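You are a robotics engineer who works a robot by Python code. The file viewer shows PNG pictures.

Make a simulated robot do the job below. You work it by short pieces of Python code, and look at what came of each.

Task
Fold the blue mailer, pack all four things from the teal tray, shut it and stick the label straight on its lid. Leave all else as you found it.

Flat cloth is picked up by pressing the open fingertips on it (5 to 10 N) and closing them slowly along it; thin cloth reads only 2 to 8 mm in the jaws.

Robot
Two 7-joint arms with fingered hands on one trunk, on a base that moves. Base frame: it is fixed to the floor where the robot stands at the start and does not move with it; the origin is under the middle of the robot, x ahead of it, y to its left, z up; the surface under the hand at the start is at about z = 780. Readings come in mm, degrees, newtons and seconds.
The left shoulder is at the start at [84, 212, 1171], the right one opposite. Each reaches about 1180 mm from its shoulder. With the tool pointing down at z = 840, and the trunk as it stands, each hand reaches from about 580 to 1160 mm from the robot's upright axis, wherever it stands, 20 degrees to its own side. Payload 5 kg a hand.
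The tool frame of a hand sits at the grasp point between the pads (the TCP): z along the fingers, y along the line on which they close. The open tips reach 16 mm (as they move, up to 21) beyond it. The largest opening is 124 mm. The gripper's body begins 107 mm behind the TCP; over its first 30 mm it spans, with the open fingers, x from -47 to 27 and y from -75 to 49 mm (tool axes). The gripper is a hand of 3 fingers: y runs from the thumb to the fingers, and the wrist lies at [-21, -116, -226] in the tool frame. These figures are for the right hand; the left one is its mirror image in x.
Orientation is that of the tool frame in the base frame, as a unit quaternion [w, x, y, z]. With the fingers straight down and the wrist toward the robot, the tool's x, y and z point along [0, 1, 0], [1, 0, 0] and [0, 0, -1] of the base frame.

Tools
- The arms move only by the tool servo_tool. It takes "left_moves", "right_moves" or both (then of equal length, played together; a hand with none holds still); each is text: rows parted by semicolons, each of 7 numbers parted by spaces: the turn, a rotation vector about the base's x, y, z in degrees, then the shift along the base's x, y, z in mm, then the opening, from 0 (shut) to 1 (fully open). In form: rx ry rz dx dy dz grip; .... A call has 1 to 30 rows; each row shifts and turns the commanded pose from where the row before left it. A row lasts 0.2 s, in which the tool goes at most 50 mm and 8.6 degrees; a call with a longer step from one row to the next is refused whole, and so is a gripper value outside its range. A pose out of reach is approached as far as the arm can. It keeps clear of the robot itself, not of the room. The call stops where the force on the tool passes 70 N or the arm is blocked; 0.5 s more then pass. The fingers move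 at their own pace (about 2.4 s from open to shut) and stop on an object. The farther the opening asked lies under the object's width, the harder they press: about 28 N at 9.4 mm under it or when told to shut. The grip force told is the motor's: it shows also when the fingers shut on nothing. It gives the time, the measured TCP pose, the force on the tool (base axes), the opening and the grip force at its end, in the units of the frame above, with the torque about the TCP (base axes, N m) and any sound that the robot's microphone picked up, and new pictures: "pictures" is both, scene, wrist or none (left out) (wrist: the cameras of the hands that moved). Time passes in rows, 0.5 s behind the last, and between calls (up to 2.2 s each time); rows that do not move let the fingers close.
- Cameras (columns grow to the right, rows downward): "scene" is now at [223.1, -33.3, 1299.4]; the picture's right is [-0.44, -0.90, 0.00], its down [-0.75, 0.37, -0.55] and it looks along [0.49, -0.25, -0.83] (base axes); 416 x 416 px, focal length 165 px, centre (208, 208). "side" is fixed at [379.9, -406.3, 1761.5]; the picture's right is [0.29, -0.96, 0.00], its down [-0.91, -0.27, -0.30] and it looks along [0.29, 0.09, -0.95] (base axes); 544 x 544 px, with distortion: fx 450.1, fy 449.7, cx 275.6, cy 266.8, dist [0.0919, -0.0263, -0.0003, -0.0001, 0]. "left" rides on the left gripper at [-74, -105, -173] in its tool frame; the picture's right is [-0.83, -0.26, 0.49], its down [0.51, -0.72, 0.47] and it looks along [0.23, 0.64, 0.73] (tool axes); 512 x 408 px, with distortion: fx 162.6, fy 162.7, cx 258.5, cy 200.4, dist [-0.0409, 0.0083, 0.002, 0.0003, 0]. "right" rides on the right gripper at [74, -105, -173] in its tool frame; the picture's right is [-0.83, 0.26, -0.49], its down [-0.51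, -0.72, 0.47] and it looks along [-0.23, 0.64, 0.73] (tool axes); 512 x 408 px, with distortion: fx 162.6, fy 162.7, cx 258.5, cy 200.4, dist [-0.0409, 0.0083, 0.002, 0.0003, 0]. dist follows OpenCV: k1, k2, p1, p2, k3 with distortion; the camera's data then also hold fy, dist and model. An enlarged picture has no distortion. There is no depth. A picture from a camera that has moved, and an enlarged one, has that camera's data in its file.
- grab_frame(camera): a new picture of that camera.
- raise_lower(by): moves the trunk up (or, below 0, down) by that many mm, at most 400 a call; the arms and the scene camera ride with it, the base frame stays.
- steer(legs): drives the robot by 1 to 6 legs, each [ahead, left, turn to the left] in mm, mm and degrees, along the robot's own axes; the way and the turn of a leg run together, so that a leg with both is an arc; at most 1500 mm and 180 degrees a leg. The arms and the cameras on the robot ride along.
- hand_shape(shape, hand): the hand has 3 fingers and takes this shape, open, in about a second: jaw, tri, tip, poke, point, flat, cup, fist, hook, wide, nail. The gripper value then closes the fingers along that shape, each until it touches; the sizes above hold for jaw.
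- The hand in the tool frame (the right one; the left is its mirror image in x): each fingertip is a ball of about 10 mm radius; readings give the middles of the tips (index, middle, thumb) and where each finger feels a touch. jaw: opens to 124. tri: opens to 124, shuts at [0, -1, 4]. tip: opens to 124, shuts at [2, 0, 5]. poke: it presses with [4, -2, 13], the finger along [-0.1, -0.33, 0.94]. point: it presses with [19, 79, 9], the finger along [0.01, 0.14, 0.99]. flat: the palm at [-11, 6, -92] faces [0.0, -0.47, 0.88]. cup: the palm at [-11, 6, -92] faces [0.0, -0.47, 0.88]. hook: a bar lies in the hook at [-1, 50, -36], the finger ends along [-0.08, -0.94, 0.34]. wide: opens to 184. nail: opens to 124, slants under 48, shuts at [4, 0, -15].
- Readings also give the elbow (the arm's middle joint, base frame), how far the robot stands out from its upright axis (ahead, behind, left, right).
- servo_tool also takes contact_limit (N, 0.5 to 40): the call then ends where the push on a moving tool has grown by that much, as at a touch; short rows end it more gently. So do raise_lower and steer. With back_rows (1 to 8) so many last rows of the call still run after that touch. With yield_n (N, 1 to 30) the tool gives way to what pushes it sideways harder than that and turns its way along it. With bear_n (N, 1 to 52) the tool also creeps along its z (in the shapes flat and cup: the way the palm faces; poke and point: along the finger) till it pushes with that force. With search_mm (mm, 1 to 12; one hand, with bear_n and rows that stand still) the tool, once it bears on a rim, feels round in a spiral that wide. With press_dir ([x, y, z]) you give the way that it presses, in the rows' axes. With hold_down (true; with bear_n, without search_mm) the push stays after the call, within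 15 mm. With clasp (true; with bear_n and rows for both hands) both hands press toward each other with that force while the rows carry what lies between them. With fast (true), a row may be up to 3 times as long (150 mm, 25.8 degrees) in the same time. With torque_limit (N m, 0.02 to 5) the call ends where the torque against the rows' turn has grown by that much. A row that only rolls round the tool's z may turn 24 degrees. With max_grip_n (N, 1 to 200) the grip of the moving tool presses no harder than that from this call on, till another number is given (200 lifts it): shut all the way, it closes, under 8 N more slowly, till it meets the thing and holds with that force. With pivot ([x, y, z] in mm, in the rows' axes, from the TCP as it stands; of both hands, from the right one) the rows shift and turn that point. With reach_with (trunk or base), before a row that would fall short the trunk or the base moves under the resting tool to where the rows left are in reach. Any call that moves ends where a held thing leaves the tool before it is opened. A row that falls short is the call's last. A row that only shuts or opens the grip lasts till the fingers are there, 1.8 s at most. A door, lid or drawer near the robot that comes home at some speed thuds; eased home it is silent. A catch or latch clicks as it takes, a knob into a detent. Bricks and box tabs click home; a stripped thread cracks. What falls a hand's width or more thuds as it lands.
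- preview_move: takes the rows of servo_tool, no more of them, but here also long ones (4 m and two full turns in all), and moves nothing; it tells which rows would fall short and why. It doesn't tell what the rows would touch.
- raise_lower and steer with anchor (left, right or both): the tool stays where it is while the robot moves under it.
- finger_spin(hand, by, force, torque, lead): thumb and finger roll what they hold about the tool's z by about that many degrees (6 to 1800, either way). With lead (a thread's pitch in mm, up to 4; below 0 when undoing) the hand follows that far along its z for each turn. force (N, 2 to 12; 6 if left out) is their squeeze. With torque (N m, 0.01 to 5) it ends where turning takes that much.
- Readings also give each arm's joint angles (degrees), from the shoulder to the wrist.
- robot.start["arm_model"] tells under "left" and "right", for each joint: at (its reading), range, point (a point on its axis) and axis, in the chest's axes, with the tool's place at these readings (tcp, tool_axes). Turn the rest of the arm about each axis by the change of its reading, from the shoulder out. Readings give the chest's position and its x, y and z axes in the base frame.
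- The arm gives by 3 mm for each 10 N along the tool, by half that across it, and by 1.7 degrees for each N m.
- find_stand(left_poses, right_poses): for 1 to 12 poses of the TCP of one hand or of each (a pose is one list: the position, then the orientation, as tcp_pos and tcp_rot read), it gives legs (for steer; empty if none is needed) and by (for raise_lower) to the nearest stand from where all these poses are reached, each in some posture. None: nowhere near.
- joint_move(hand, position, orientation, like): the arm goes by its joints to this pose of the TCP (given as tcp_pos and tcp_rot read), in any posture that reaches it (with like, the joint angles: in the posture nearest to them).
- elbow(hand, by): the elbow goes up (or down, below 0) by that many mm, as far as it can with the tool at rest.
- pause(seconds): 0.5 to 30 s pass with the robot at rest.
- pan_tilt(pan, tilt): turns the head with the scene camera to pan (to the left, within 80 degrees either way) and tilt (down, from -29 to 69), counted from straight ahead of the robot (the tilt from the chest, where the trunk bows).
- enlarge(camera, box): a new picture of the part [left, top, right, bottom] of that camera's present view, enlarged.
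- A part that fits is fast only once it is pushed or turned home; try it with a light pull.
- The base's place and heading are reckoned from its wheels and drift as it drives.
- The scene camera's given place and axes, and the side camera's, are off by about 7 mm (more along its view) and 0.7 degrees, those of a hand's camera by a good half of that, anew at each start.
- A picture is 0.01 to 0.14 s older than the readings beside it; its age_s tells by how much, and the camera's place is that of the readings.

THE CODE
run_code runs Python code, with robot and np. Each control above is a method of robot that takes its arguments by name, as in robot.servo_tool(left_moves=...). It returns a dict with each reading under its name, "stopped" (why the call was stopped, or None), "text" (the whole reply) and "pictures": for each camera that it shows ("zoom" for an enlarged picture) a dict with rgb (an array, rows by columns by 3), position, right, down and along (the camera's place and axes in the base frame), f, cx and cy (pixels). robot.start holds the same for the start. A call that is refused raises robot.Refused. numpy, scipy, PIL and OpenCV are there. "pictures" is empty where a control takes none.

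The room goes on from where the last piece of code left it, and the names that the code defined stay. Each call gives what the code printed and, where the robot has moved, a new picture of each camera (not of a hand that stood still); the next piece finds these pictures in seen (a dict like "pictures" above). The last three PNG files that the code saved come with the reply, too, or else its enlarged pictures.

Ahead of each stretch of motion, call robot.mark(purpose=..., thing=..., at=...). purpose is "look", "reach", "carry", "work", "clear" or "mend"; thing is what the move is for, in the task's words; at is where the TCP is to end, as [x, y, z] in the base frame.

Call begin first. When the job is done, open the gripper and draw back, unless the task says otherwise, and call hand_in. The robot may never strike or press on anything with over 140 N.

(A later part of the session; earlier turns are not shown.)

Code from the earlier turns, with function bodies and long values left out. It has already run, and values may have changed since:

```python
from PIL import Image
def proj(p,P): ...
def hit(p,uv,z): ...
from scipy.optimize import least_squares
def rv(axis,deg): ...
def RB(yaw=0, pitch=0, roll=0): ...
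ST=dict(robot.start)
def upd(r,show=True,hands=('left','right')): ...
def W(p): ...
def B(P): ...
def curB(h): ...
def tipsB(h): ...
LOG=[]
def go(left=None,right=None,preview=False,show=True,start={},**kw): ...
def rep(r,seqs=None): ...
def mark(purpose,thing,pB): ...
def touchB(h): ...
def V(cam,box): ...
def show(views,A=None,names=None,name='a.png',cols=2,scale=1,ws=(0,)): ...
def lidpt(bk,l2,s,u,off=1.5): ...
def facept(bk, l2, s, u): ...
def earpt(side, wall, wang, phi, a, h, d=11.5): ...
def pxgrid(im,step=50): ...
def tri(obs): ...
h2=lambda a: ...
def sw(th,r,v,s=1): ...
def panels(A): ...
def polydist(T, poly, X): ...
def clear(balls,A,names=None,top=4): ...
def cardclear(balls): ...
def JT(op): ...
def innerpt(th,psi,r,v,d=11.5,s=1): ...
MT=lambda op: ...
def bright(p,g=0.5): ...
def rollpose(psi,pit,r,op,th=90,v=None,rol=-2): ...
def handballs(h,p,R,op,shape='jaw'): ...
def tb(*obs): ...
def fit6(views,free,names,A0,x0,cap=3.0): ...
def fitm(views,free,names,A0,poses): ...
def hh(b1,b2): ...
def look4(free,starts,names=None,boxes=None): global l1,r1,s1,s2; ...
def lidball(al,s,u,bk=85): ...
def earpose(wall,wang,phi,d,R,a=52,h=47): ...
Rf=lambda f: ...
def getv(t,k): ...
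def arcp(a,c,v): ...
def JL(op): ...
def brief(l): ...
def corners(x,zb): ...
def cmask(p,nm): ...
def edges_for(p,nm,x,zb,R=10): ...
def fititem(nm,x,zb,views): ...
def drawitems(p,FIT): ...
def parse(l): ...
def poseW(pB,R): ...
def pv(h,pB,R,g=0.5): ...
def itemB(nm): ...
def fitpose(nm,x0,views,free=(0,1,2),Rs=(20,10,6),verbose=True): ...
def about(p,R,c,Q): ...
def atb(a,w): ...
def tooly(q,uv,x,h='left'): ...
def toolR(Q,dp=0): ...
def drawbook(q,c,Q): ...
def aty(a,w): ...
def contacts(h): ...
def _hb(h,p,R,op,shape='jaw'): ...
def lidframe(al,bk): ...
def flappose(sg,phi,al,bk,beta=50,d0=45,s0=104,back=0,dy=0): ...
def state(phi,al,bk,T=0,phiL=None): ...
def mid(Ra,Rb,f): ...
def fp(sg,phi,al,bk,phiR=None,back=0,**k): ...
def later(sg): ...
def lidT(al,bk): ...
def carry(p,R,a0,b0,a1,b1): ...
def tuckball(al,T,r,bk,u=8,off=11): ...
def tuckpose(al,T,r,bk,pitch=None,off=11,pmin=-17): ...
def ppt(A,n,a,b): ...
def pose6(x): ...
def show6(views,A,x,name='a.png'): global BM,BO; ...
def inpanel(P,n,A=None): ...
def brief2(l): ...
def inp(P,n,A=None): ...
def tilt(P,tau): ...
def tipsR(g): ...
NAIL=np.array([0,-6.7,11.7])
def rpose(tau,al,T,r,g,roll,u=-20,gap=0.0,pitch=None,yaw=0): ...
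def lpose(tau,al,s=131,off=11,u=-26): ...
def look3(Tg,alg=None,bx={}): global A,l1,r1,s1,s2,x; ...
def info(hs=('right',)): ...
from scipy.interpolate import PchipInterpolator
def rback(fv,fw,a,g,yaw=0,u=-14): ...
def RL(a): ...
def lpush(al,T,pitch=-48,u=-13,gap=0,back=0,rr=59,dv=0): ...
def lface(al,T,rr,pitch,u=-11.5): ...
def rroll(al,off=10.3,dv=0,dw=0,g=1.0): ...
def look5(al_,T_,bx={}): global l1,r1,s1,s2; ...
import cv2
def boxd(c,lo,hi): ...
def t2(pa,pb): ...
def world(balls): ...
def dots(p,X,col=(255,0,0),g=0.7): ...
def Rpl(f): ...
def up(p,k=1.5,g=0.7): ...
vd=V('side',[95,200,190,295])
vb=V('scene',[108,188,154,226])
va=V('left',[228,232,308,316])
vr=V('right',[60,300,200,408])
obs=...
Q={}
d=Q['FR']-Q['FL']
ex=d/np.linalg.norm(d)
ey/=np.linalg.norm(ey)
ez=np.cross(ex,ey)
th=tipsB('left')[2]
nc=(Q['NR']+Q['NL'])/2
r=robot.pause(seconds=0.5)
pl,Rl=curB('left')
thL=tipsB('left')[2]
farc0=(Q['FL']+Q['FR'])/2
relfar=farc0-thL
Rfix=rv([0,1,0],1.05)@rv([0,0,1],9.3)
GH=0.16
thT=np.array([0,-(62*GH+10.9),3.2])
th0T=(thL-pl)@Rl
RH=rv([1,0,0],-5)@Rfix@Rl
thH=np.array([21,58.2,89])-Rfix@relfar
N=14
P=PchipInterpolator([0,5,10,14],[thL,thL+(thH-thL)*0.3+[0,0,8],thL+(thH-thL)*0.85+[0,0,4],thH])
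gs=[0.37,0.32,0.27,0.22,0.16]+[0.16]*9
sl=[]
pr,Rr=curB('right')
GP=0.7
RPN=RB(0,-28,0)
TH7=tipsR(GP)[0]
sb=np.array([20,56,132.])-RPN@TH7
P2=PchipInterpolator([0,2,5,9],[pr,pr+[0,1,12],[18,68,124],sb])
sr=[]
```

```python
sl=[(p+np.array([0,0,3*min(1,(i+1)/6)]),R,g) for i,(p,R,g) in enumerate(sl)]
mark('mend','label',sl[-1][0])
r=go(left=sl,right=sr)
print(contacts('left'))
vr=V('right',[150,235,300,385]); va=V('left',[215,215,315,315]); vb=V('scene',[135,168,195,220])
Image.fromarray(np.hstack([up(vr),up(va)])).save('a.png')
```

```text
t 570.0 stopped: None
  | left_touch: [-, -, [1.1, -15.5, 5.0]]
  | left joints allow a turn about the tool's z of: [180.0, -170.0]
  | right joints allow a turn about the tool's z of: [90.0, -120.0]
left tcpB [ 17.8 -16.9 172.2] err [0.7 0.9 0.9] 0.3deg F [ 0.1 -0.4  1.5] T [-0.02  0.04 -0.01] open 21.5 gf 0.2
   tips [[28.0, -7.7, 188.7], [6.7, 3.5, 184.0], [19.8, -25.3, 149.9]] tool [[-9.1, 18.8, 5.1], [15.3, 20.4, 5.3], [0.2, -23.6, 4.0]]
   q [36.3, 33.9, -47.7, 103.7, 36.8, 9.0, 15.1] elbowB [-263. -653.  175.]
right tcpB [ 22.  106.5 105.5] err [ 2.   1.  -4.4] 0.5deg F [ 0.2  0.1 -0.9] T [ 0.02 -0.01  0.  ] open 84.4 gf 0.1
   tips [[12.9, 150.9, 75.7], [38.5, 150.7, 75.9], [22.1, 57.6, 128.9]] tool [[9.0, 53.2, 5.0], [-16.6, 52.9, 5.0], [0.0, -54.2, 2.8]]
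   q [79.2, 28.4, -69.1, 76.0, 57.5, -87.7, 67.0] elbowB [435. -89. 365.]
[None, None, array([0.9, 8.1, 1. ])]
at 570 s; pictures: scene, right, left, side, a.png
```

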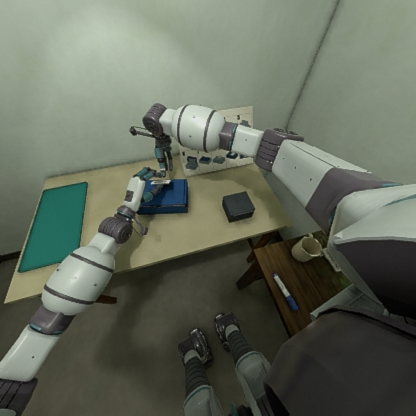

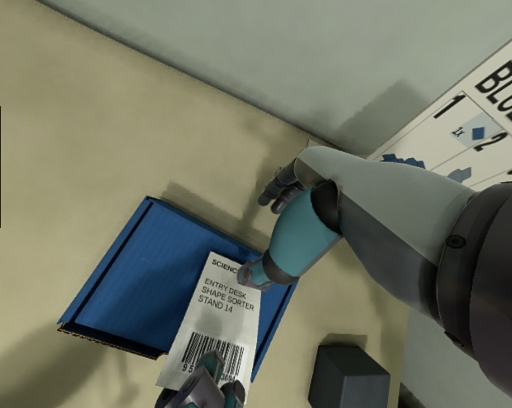

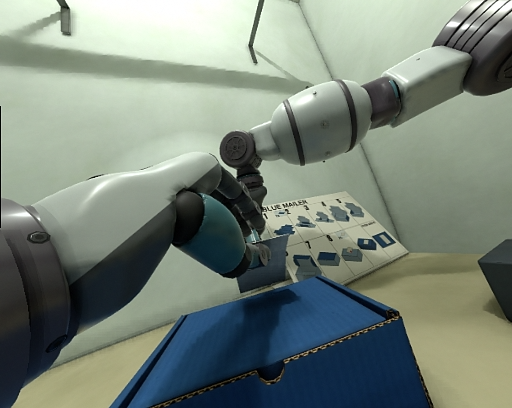

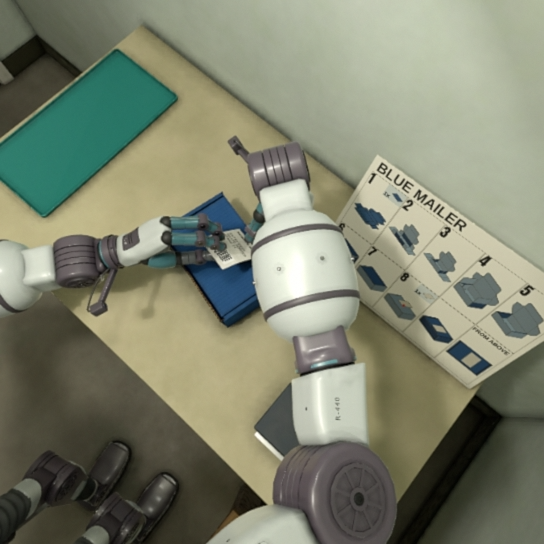

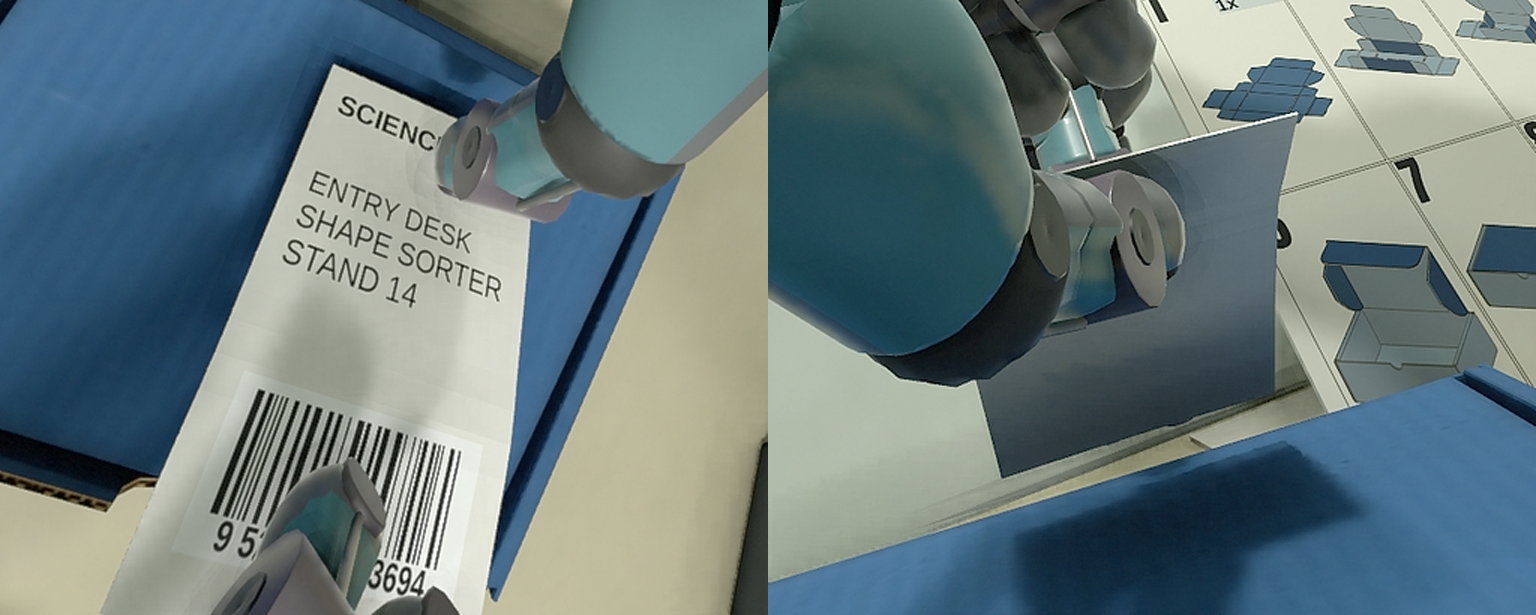

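```python
r=robot.pause(seconds=0.5); upd(r,False); print(tipsB('left').round(1),ST['left_fingertips'])
vd=V('side',[175,200,275,300]); vr=V('right',[140,235,310,405]); va=V('left',[215,215,315,315])
Image.fromarray(np.hstack([up(vr)[:615],up(va)[:615]])).save('a.png'); Image.fromarray(up(vd)).save('b.png')
```

```text
[[ 27.7  -7.9 188.6]
 [  6.5   3.3 183.9]
 [ 20.  -24.3 153.5]] [[-9.1, 18.8, 5.1], [15.3, 20.4, 5.3], [-0.6, -19.8, 3.5]]
at 571 s; pictures: scene, side, a.png, b.png
```

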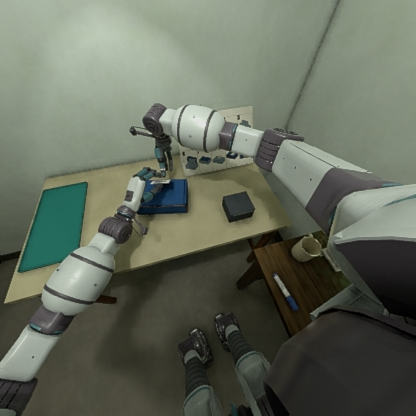

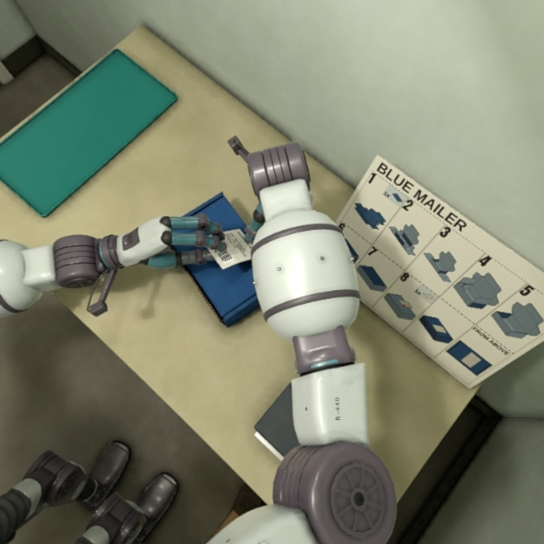

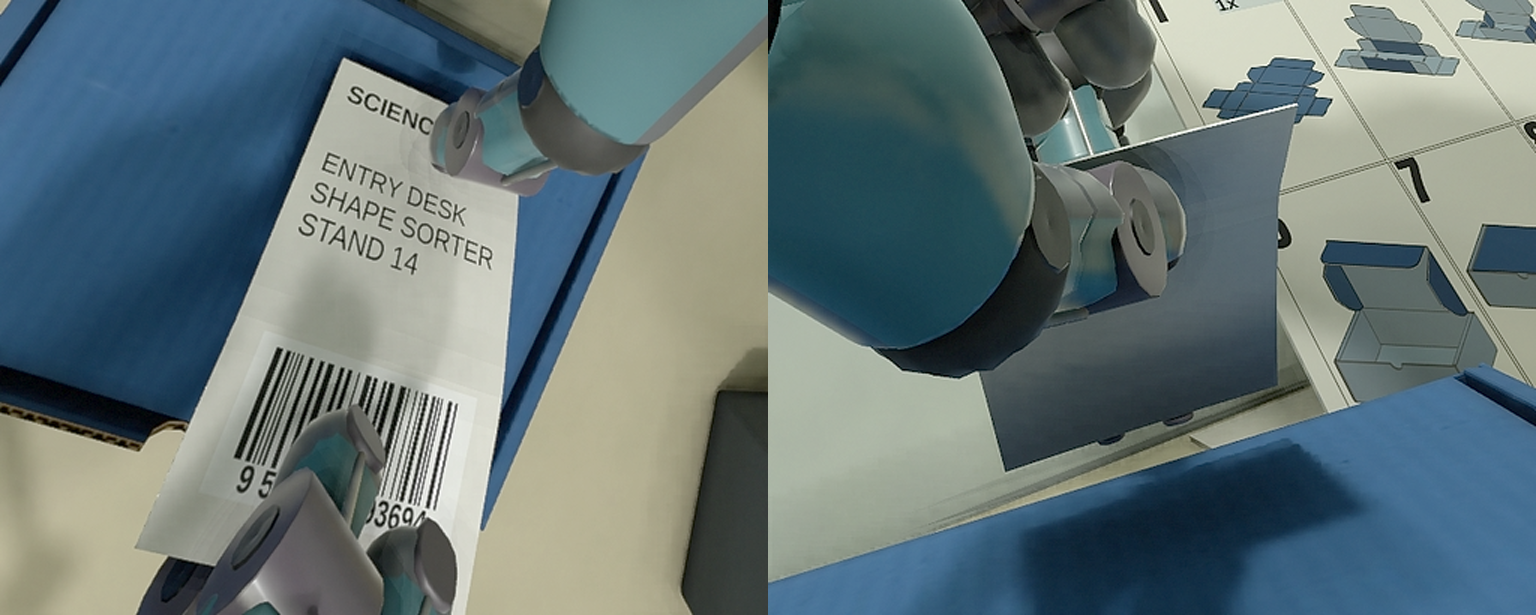

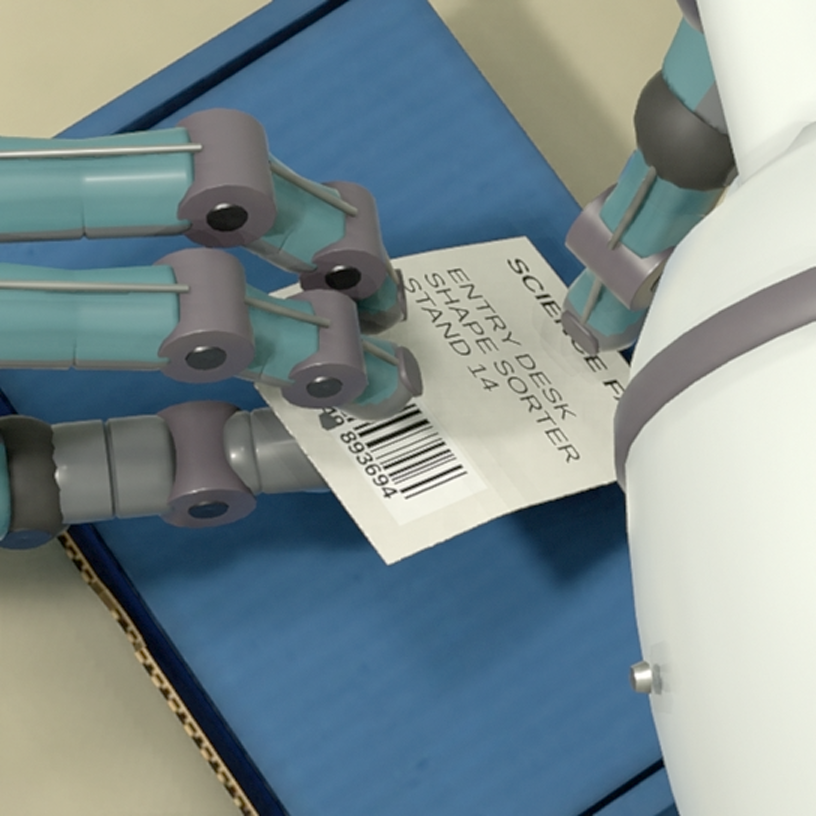

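```python
def labpts(x):
    R=rv([0,0,1],x[3]+1e-9)@rv([0,1,0],x[4]+1e-9); P=[np.array(x[:3])]
    for a_ in x[5:8]: P.append(P[-1]+R@np.array([0,np.cos(np.radians(a_)),-np.sin(np.radians(a_))])*38)
    return np.array([[p-38*R[:,0],p+38*R[:,0]] for p in P])
def labfit(pts,lines,x0):
    def res(x):
        L=labpts(x); out=[]
        for v_,ij,px in pts:
            X=W(L[ij]); out+=list((proj(v_,X[None])[0]-np.array(px)/1.5)*np.linalg.norm(X-v_['position'])/v_['f'])
        for v_,ia,ib,px in lines:
            q=proj(v_,np.array([W(L[ia]),W(L[ib])])); t=(q[1]-q[0])/np.linalg.norm(q[1]-q[0]); d=np.array(px)/1.5-q[0]
            out.append((t[0]*d[1]-t[1]*d[0])*np.linalg.norm(W(L[ia])-v_['position'])/v_['f'])
        out.append(0.3*((x[7]-x[6])-0.24*(x[6]-x[5])))
        return np.array(out)
    s=least_squares(res,x0); print(s.x.round(1),'rms',np.sqrt((s.fun**2).mean()).round(2)); return s.x
xl=labfit([(vr,(3,0),(343,57)),(va,(3,0),(238,471)),(vd,(3,0),(525,236)),(va,(3,1),(509,386)),(vr,(0,0),(135,547)),(va,(0,1),(530,103)),(vd,(0,1),(388,565))],
 [(vr,(3,0),(3,1),(447,105)),(vr,(0,0),(0,1),(213,567)),(vd,(0,0),(0,1),(256,384)),(vr,(0,1),(1,1),(467,610)),(vr,(2,1),(3,1),(519,200))],[20,-28,168,0,0,32,43,46])
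L=labpts(xl); print(L.mean(1).round(1))
for v_,pa,pb,w_ in ((vd,(430,3),(578,207),77.5),(vd,(120,137),(345,2),77)):
    A_,B_=[B(hit(v_,np.array(q)/1.5,BO[2]+w_)) for q in (pa,pb)]; d=B_-A_; print(A_.round(1),B_.round(1),np.degrees(np.arctan2(d[1],d[0])).round(1))
thL=tipsB('left')[2]; e1=(L[1].mean(0)-L[0].mean(0))/38; n1=np.cross((L[0,1]-L[0,0])/76,e1); print('thumb rel',(thL-L[0].mean(0))@np.column_stack([(L[0,1]-L[0,0])/76,e1,n1]))
```

```text
[ 22.5 -26.5 166.4   2.1  -0.7  31.7  43.5  47.5] rms 1.12
[[ 22.5 -26.5 166.4]
 [ 21.5   5.8 146.4]
 [ 20.8  33.4 120.3]
 [ 20.2  59.   92.3]]
[-96.6  75.7  77.5] [-24.8  75.1  77.5] -0.5
[-111.3  -13.    77. ] [-110.2   57.3   77. ] 89.1
thumb rel [-2.55871982  8.69207261 -9.73994502]
at 571 s; pictures: none, as the robot has not moved
```

```python
pl,Rl=curB('left'); thT=(thL-pl)@Rl; Rc=rv([0,1,0],0.7)@rv([0,0,1],-2.0)@Rl
def lay(t1,a2,a3,wf=77.3):
    P=np.array([21,58.2,wf]); dr=lambda a:np.array([0,np.cos(np.radians(a)),-np.sin(np.radians(a))])
    c=P-38*dr(a3)-38*dr(a2)-29.3*dr(t1)-9.74*np.array([0,np.sin(np.radians(t1)),np.cos(np.radians(t1))])+np.array([-2.56,0,0])
    R=rv([1,0,0],-(t1-31.7)+1e-9)@Rc; return c-R@thT,R,GH
key=np.array([(31.7,43.5,47.5,92.3),(31.7,43.5,47.5,84),(32,43,46,77.3),(34,36,33,77.3),(38,27,17,77.3),(43,16,1,77.3),(50,7,-2,77.3),(56,-0.5,-2,77.3)])
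ip=PchipInterpolator([0,1.5,3,5,7,9,11,13],key); sl=[lay(*ip(t)) for t in range(1,14)]
pr,Rr=curB('right'); thR=tipsB('right')[2]; T7=(thR-pr)@Rr
P=PchipInterpolator([0,5,9,13],[thR,thR+[0,-1,-2],[21,44,113],[21,36,95]]); sr=[(P(i)-Rr@T7,Rr,GP) for i in range(1,14)]
for (p,R,g),(p2,R2,g2) in zip(sl,sr):
    bl=handballs('left',p,R,20); br=handballs('right',p2,R2,87)
    print(p.round(0),(p+R@thT).round(1),'nail w',(p+R@(thT+NAIL))[2].round(1),world(bl)['table'],world(bl)['box'],world(br)['table'],hh(bl,br)[0])
for v_ in (36,10,5): print(v_,hh(bl,handballs('right',np.array([21,v_,84])-Rr@T7,Rr,87)),clear(handballs('right',np.array([21,v_,84])-Rr@T7,Rr,87),state(89.5,-2,90.8,88),['back'],1))
go(left=sl,right=sr,preview=True)
```

```text
[ 16. -18. 166.] [ 18.4 -25.1 147.9] nail w 137.0 (108, 'wrist') (56, 'thumb') (69, 'index') (48.6, 'middle', 'thumb')
[ 16. -18. 161.] [ 18.4 -25.2 142.3] nail w 131.5 (102, 'wrist') (50, 'thumb') (69, 'middle') (46.5, 'middle', 'thumb')
[ 16. -19. 156.] [ 18.4 -26.  137.8] nail w 126.9 (99, 'wrist') (46, 'thumb') (68, 'index') (45.6, 'middle', 'thumb')
[ 16. -22. 153.] [ 18.4 -29.4 134.4] nail w 123.5 (98, 'wrist') (43, 'thumb') (68, 'middle') (47.2, 'middle', 'thumb')
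[ 16. -26. 147.] [ 18.4 -34.1 128.6] nail w 117.6 (97, 'wrist') (37, 'thumb') (67, 'index') (49.6, 'middle', 'thumb')
[ 16. -29. 141.] [ 18.4 -38.  122.7] nail w 111.5 (97, 'wrist') (32, 'thumb') (65, 'index') (49.6, 'middle', 'thumb')
[ 16. -32. 134.] [ 18.4 -41.1 116. ] nail w 104.6 (99, 'wrist') (26, 'thumb') (62, 'middle') (47.1, 'middle', 'thumb')
[ 16. -33. 125.] [ 18.4 -43.5 107.8] nail w 96.3 (99, 'wrist') (18, 'thumb') (57, 'index') (43.4, 'middle', 'thumb')
[ 16. -34. 118.] [ 18.4 -44.4 101.3] nail w 89.6 (94, 'thumb') (11, 'thumb') (53, 'index') (39.1, 'middle', 'thumb')
[ 16. -33. 115.] [ 18.4 -44.3  98.5] nail w 86.6 (91, 'thumb') (8, 'thumb') (49, 'index') (35.4, 'middle', 'thumb')
[ 16. -31. 112.] [ 18.4 -43.8  96.8] nail w 84.8 (89, 'thumb') (7, 'thumb') (45, 'middle') (31.8, 'middle', 'thumb')
[ 16. -29. 110.] [ 18.4 -43.1  95.6] nail w 83.5 (88, 'thumb') (6, 'thumb') (40, 'index') (28.8, 'middle', 'thumb')
[ 16. -28. 108.] [ 18.4 -42.2  94.5] nail w 82.3 (87, 'thumb') (5, 'thumb') (35, 'index') (26.0, 'middle', 'thumb')
36 [(28.4, 'middle', 'thumb'), (28.5, 'middle', 'thumb')] [(28.8, 'back', 'thumb', 37)]
10 [(5.3, 'middle', 'thumb'), (5.3, 'middle', 'thumb')] [(16.0, 'back', 'index', 11)]
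5 [(1.6, 'middle', 'thumb'), (1.6, 'middle', 'thumb')] [(11.0, 'back', 'index', 11)]
13 rows; every row is in reach
left fingertips at the last pose, as now bent (base frame): [[624.0, -228.0, 903.0], [644.0, -217.0, 894.0], [607.0, -203.0, 877.0]]
right fingertips at the last pose, as now bent (base frame): [[746.0, -305.0, 825.0], [730.0, -324.0, 825.0], [667.0, -254.0, 877.0]]
at 571 s; pictures: scene, side
```

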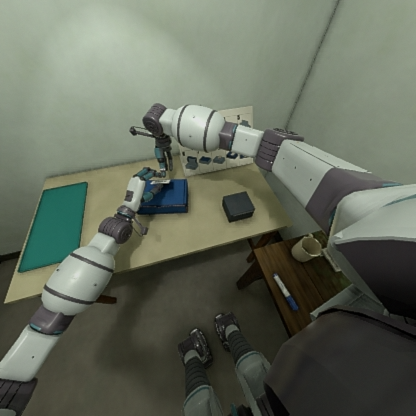

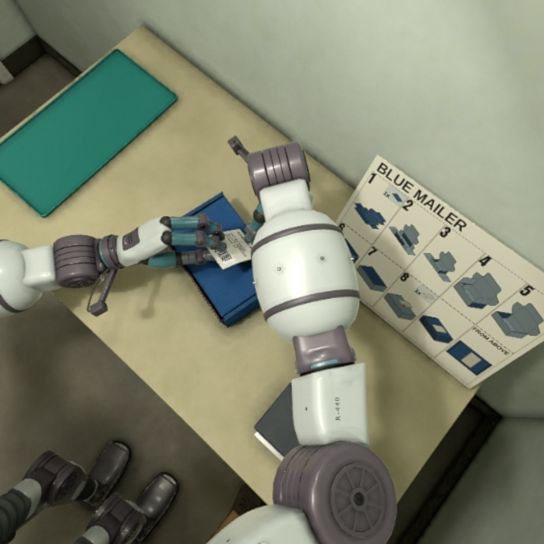

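```python
mark('mend','label',sl[-1][0])
r=go(left=sl,right=sr,contact_limit=6)
r=robot.pause(seconds=0.5); upd(r,False); print(tipsB('left').round(1),contacts('left'),BM.T@np.array(ST['left_mean force']))
vd=V('side',[175,200,275,300]); vr=V('right',[160,215,320,375]); va=V('left',[215,205,315,305]); vb=V('scene',[145,175,185,205])
Image.fromarray(np.hstack([up(vr)[:615],up(va)[:615]])).save('a.png'); Image.fromarray(np.hstack([up(vd),cv2.resize(up(vb),None,fx=816/624,fy=816/624)[:816]])).save('b.png')
```

```text
t 574.7 stopped: None
  | left_touch: [-, -, [1.2, -11.2, 3.7]]
  | left joints allow a turn about the tool's z of: [280.0, -140.0]
  | right joints allow a turn about the tool's z of: [90.0, -120.0]
left tcpB [ 15.6 -29.7 110.2] err [-0.8 -1.8  1.7] 0.3deg F [ 0.2 -0.7  0.6] T [ 0.01  0.01 -0.03] open 20.4 gf 0.1
   tips [[26.4, -14.8, 121.5], [5.4, -5.8, 112.6], [17.4, -44.3, 95.4]] tool [[-9.1, 18.8, 5.1], [15.3, 20.4, 5.3], [-0.2, -20.5, 3.8]]
   q [39.7, 35.7, -49.0, 105.3, 42.8, -14.9, 21.7] elbowB [-278. -643.  192.]
right tcpB [19.8 84.9 72. ] err [-1.1 -0.   0.4] 0.0deg F [0.  1.3 1.1] T [0.03 0.03 0.02] open 84.4 gf 0.0
   tips [[10.8, 129.3, 42.2], [36.4, 129.1, 42.4], [19.9, 36.0, 95.4]] tool [[9.0, 53.2, 5.0], [-16.6, 52.9, 5.0], [0.0, -54.2, 2.8]]
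   q [77.2, 28.7, -70.6, 77.8, 56.3, -85.7, 69.4] elbowB [442. -96. 352.]
[[ 26.3 -15.  121.4]
 [  5.3  -6.  112.5]
 [ 17.4 -44.4  95.3]] [None, None, array([ 1.4,  9.3, -0.1])] [-0.12057477 -0.05711151  0.18      ]
at 575 s; pictures: scene, right, left, side, a.png, b.png
```

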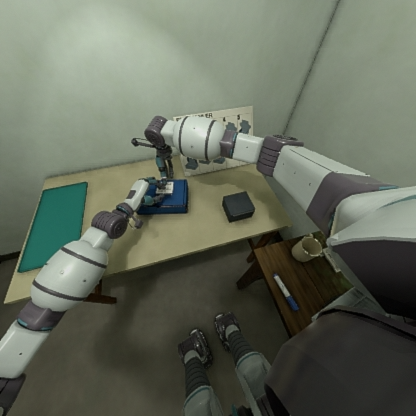

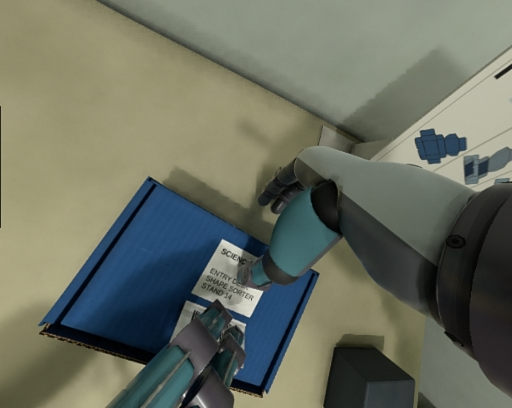

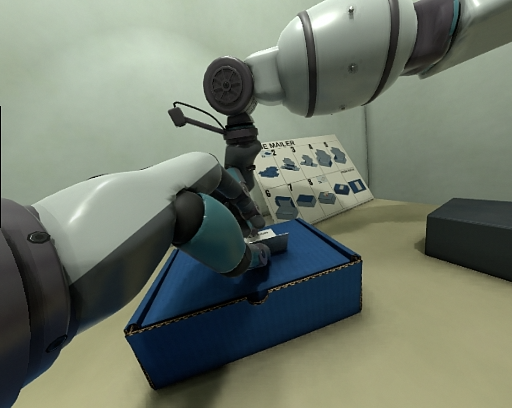

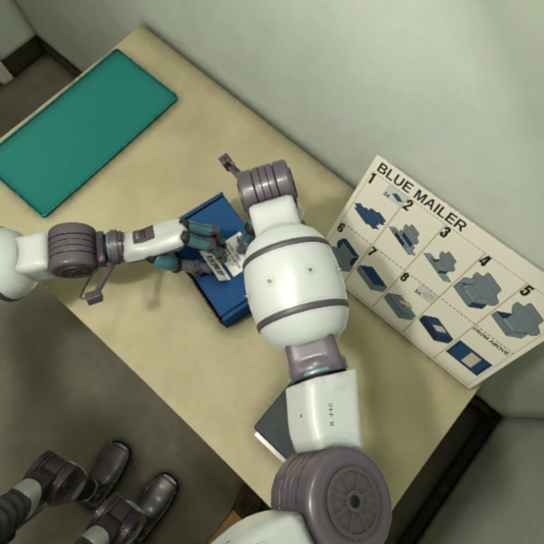

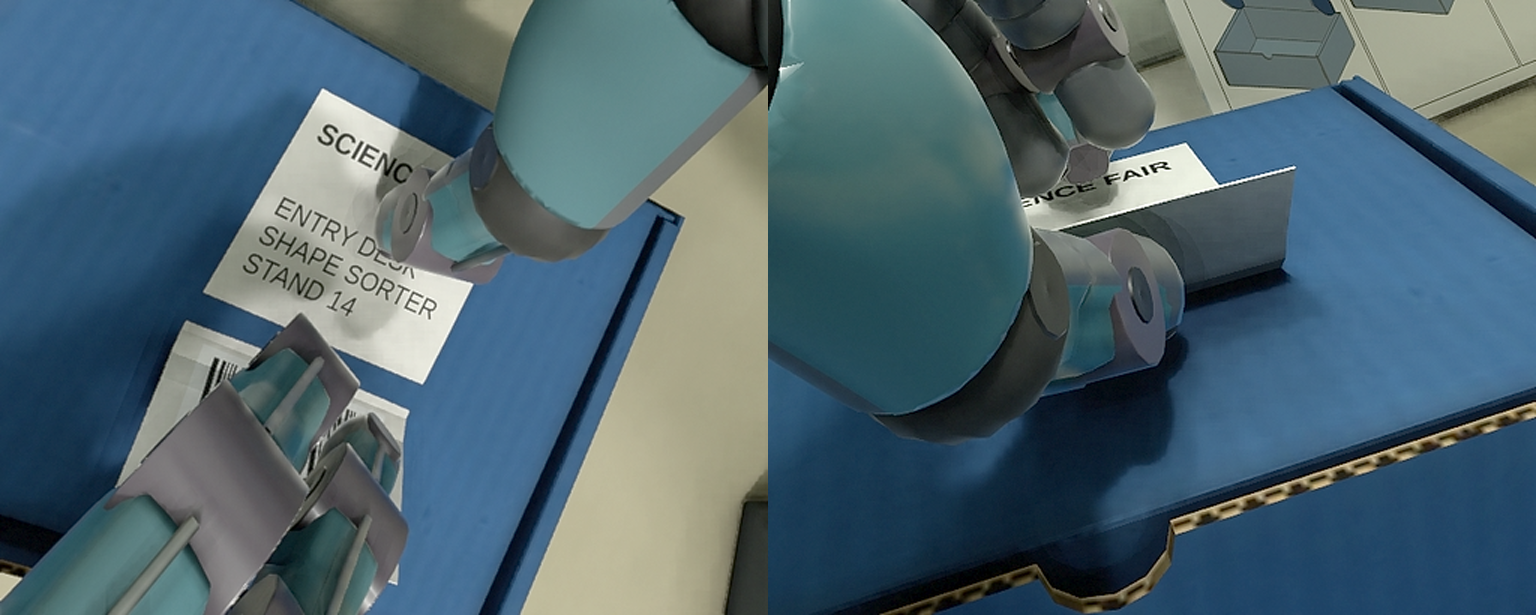

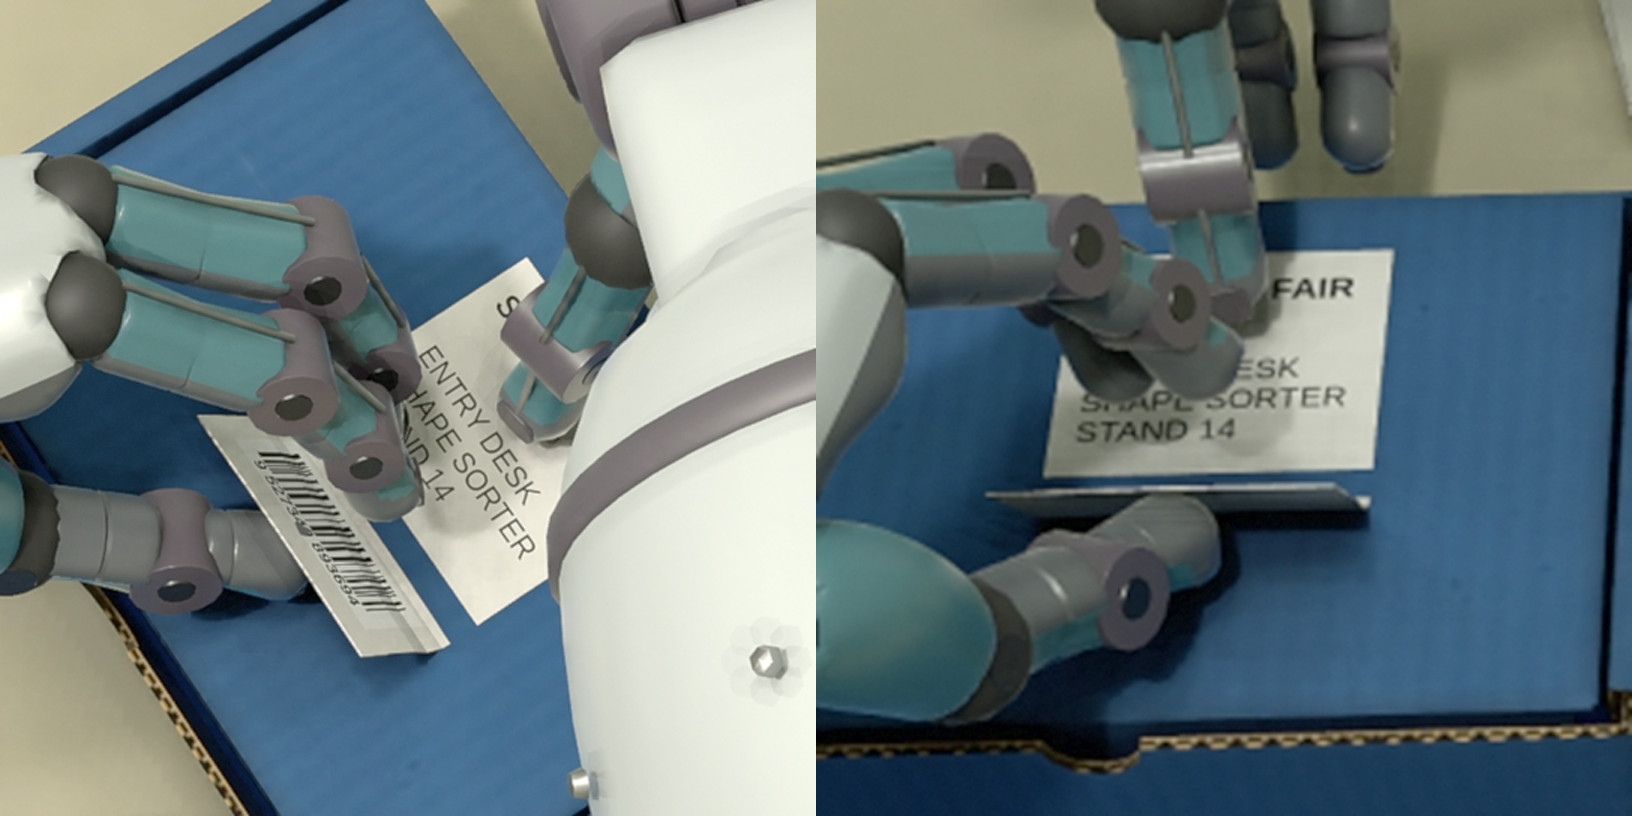

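```python
def wl(v): return 77.5-(77-v)*np.tan(np.radians(1.8))
def onlid(v_,px,k=1.5):
    w_=76
    for _ in range(3): X=B(hit(v_,np.array(px)/k,BO[2]+w_)); w_=wl(X[1])
    return X
def ang(a_,b_): d=b_-a_; return round((np.degrees(np.arctan2(d[1],d[0]))+45)%90-45,1)
A1,A2,A3,A4=[onlid(vr,p) for p in ((321,89),(204,292),(421,383),(470,284))]; H1,H2=[onlid(vr,p) for p in ((297,1),(658,215))]
print(A1.round(1),A2.round(1),A3.round(1),'label',ang(A2,A1),ang(A2,A3),ang(A3,A4),'hinge',H1.round(1),H2.round(1),ang(H1,H2))
A1,A2,A3=[onlid(vd,p) for p in ((527,257),(417,328),(478,624))]; A4=onlid(vd,(548,578)); H1,H2=[onlid(vd,p) for p in ((428,2),(570,200))]
print(A1.round(1),A3.round(1),'label',ang(A2,A1),ang(A3,A4),'hinge',H1.round(1),ang(H1,H2))
```

```text
[-19.2  57.4  76.9] [-18.8  -7.9  74.8] [56.6 -8.2 74.8] label 0.3 -0.2 0.2 hinge [-39.5  77.2  77.5] [112.1  73.3  77.4] -1.5
[-20.9  56.3  76.9] [54.8 -9.4 74.8] label -0.5 -0.7 hinge [-97.2  75.4  77.5] -0.7
at 575 s; pictures: none, as the robot has not moved
```

```python
pr,Rr=curB('right')
mark('work','label',pr+np.array([0,0,-10]))
r=go(right=[(pr+np.array([0,0,-d]),Rr,GP) for d in (4,7,8,8,8,8,8)],bear_n=14,press_dir=[0,0,-1])
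print(contacts('right'),touchB('right'))
```

```text
t 577.2 stopped: None
  | left_mean force: [0.6, 0.59, -0.23]
  | left_touch: [-, -, [0.0, -10.4, 4.6]]
  | right_mean force: [3.12, -3.04, 14.09]
  | right_touch: [-, -, [-1.8, -51.7, 9.4]]
  | right joints allow a turn about the tool's z of: [90.0, -120.0]
right tcpB [19.6 85.4 60.7] err [-0.5  0.4 -3.4] 1.1deg F [ 0.8  3.  14.5] T [-0.8  -0.02  0.06] open 87.0 gf 0.0
   tips [[10.4, 129.2, 30.2], [36.0, 129.0, 30.2], [21.2, 34.5, 85.7]] tool [[9.0, 53.2, 5.0], [-16.6, 52.9, 5.0], [-1.4, -56.6, 3.3]]
   q [76.5, 27.9, -70.3, 75.6, 56.9, -85.0, 67.9] elbowB [ 435. -100.  349.]
[None, None, array([-0.4,  4.9,  6.1])] [array([21.6, 35.8, 78. ])]
at 577 s; pictures: scene, right, side
```

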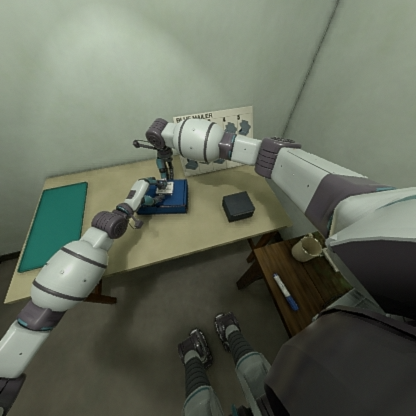

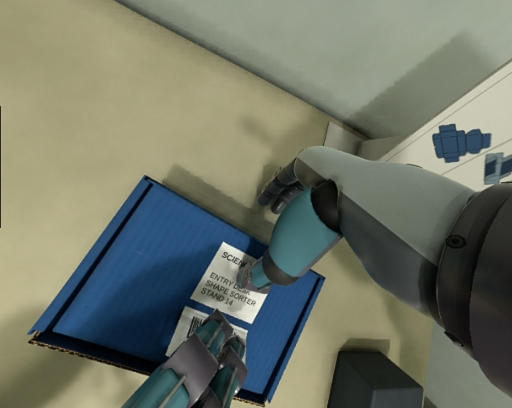

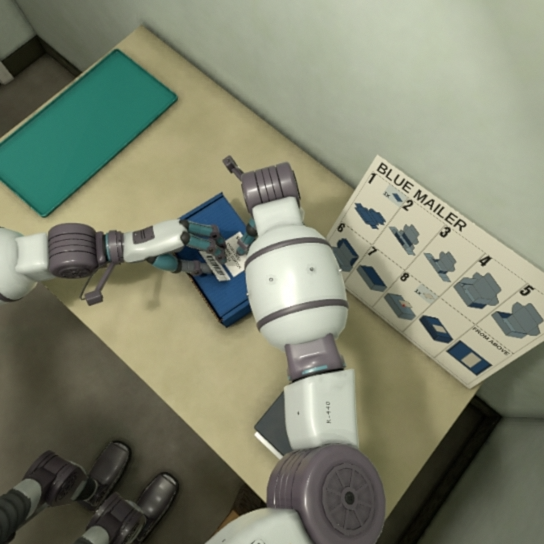

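```python
pr,Rr=curB('right')
hop=[(0,0,7),(0.5,-4,12),(2,-13,13),(3.5,-21,11),(4,-24,7)]
mark('work','label',pr+np.array([4,-24,-1]))
r=go(right=[(pr+np.array(d,float),Rr,GP) for d in hop],show=False)
pr,Rr=curB('right'); print(tipsB('right').round(1))
r=go(right=[(pr+np.array([0,0,-d]),Rr,GP) for d in (2,3,3,3,3,3,3)],bear_n=18,press_dir=[0,0,-1],hold_down=True)
print(contacts('right'),touchB('right'))
vd=V('side',[175,200,275,300]); vr=V('right',[170,205,330,365]); va=V('left',[215,205,315,305])
Image.fromarray(np.hstack([up(vr)[:615],up(va)[:615]])).save('a.png')
```

```text
[[ 14.2 106.1  32.3]
 [ 39.8 105.8  32.5]
 [ 21.6  12.7  85.7]]
t 580.7 stopped: None
  | left_mean force: [-0.04, -0.15, -0.01]
  | right_mean force: [3.85, -1.56, 17.15]
  | right_touch: [-, -, [-1.1, -51.9, 9.6]]
  | right joints allow a turn about the tool's z of: [100.0, -130.0]
right tcpB [21.9 61.6 59.8] err [-1.1 -0.4  0.4] 1.1deg F [-0.5  0.5 19. ] T [-0.96 -0.02 -0.02] open 88.4 gf 0.1
   tips [[13.0, 105.1, 28.8], [38.6, 104.8, 29.0], [22.5, 11.2, 85.8]] tool [[9.0, 53.2, 5.0], [-16.6, 52.9, 5.0], [-0.8, -56.6, 2.7]]
   q [75.1, 29.0, -69.8, 79.6, 56.3, -86.4, 70.5] elbowB [ 446. -107.  336.]
[None, None, array([-0.3,  4.7,  6.9])] [array([22.9, 11.8, 77.5])]
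at 581 s; pictures: scene, right, side, a.png
```

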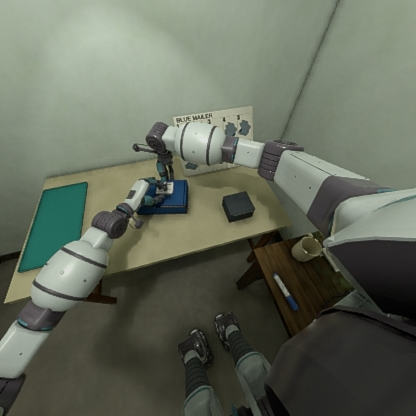

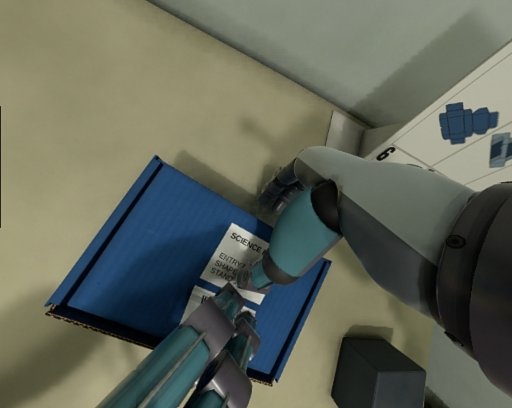

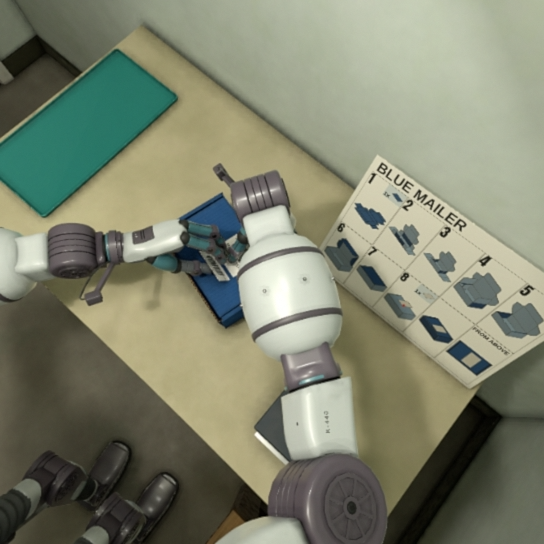

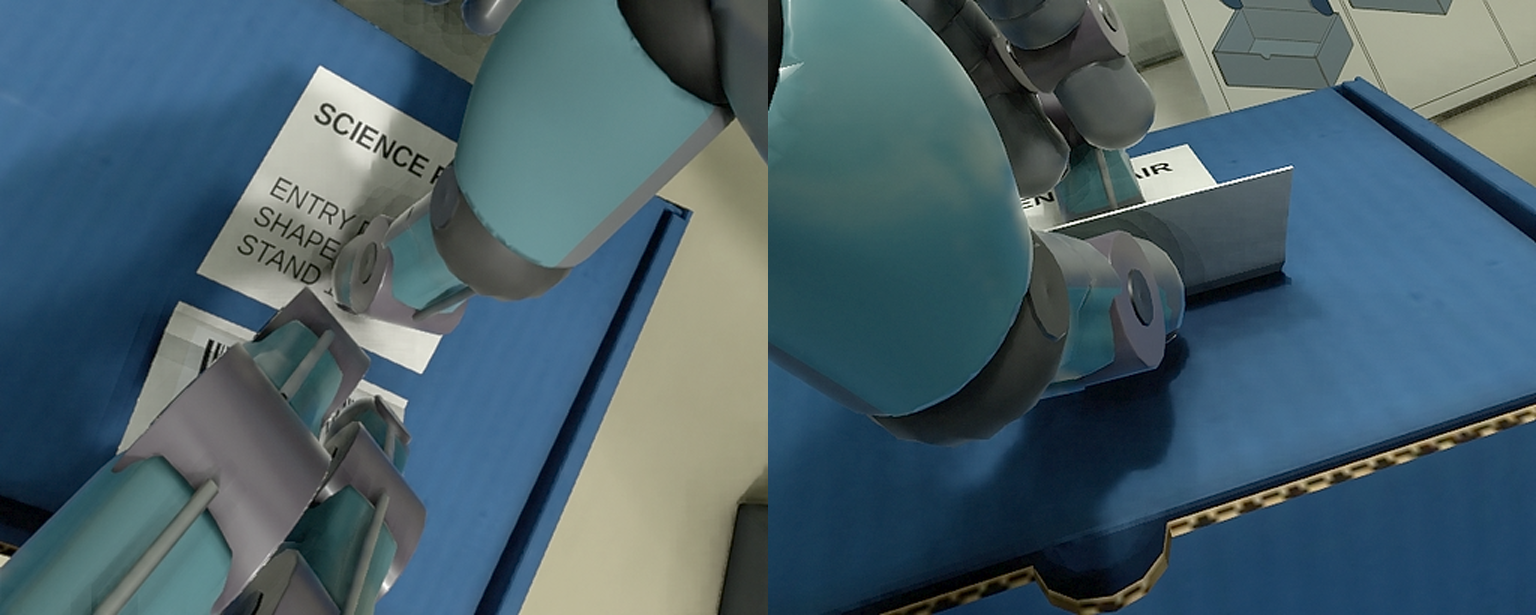

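```python
pl,Rl=curB('left')
sl=[(pl+np.array(d,float),Rl,GH) for d in ((0,-3,0),(0,-7,0.5),(-1,-12,1),(-1,-18,2),(-2,-24,4),(-3,-30,7))]
mark('clear','label',sl[-1][0])
r=go(left=sl,contact_limit=8); rep(r)
vd=V('side',[175,200,275,300]); vr=V('right',[160,205,330,375]); va=V('left',[215,195,315,295])
Image.fromarray(np.hstack([up(vr)[:615],up(va)[:615]])).save('a.png')
```

```text
t 583.3 stopped: None
  | right_touch: [-, -, [0.2, -50.3, 9.8]]
  | left joints allow a turn about the tool's z of: [280.0, -130.0]
left tcpB [ 13.  -59.8 116.2] err [-1.3  0.2 -0.7] 0.0deg F [-0.6 -0.5 -0.3] T [ 0.02 -0.02  0.03] open 20.4 gf 0.1
   tips [[23.7, -45.0, 127.5], [2.8, -36.0, 118.6], [14.7, -74.4, 101.4]] tool [[-9.1, 18.8, 5.1], [15.3, 20.4, 5.3], [-0.2, -20.5, 3.8]]
   q [36.4, 37.9, -46.9, 109.3, 41.6, -15.5, 22.4] elbowB [-284. -670.  190.]
t 583.3 stopped: None
  | right_touch: [-, -, [0.2, -50.3, 9.8]]
  | left joints allow a turn about the tool's z of: [280.0, -130.0]
left tcpB [ 13.  -59.8 116.2]  F [-0.6 -0.5 -0.3] T [ 0.02 -0.02  0.03] open 20.4 gf 0.1
   tips [[23.7, -45.0, 127.5], [2.8, -36.0, 118.6], [14.7, -74.4, 101.4]] tool [[-9.1, 18.8, 5.1], [15.3, 20.4, 5.3], [-0.2, -20.5, 3.8]]
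   q [36.4, 37.9, -46.9, 109.3, 41.6, -15.5, 22.4] elbowB [-284. -670.  190.]
right tcpB [22.5 59.8 61.6]  F [ 1.8 -3.6 19.2] T [-0.88  0.07  0.07] open 86.8 gf 0.1
   tips [[13.5, 103.4, 30.8], [39.1, 103.2, 30.9], [22.2, 11.0, 85.0]] tool [[9.0, 53.2, 5.0], [-16.6, 52.9, 5.0], [0.3, -53.9, 4.0]]
   q [75.1, 29.1, -69.8, 80.2, 56.2, -86.6, 70.6] elbowB [ 450. -105.  342.]
at 583 s; pictures: scene, left, side, a.png
```

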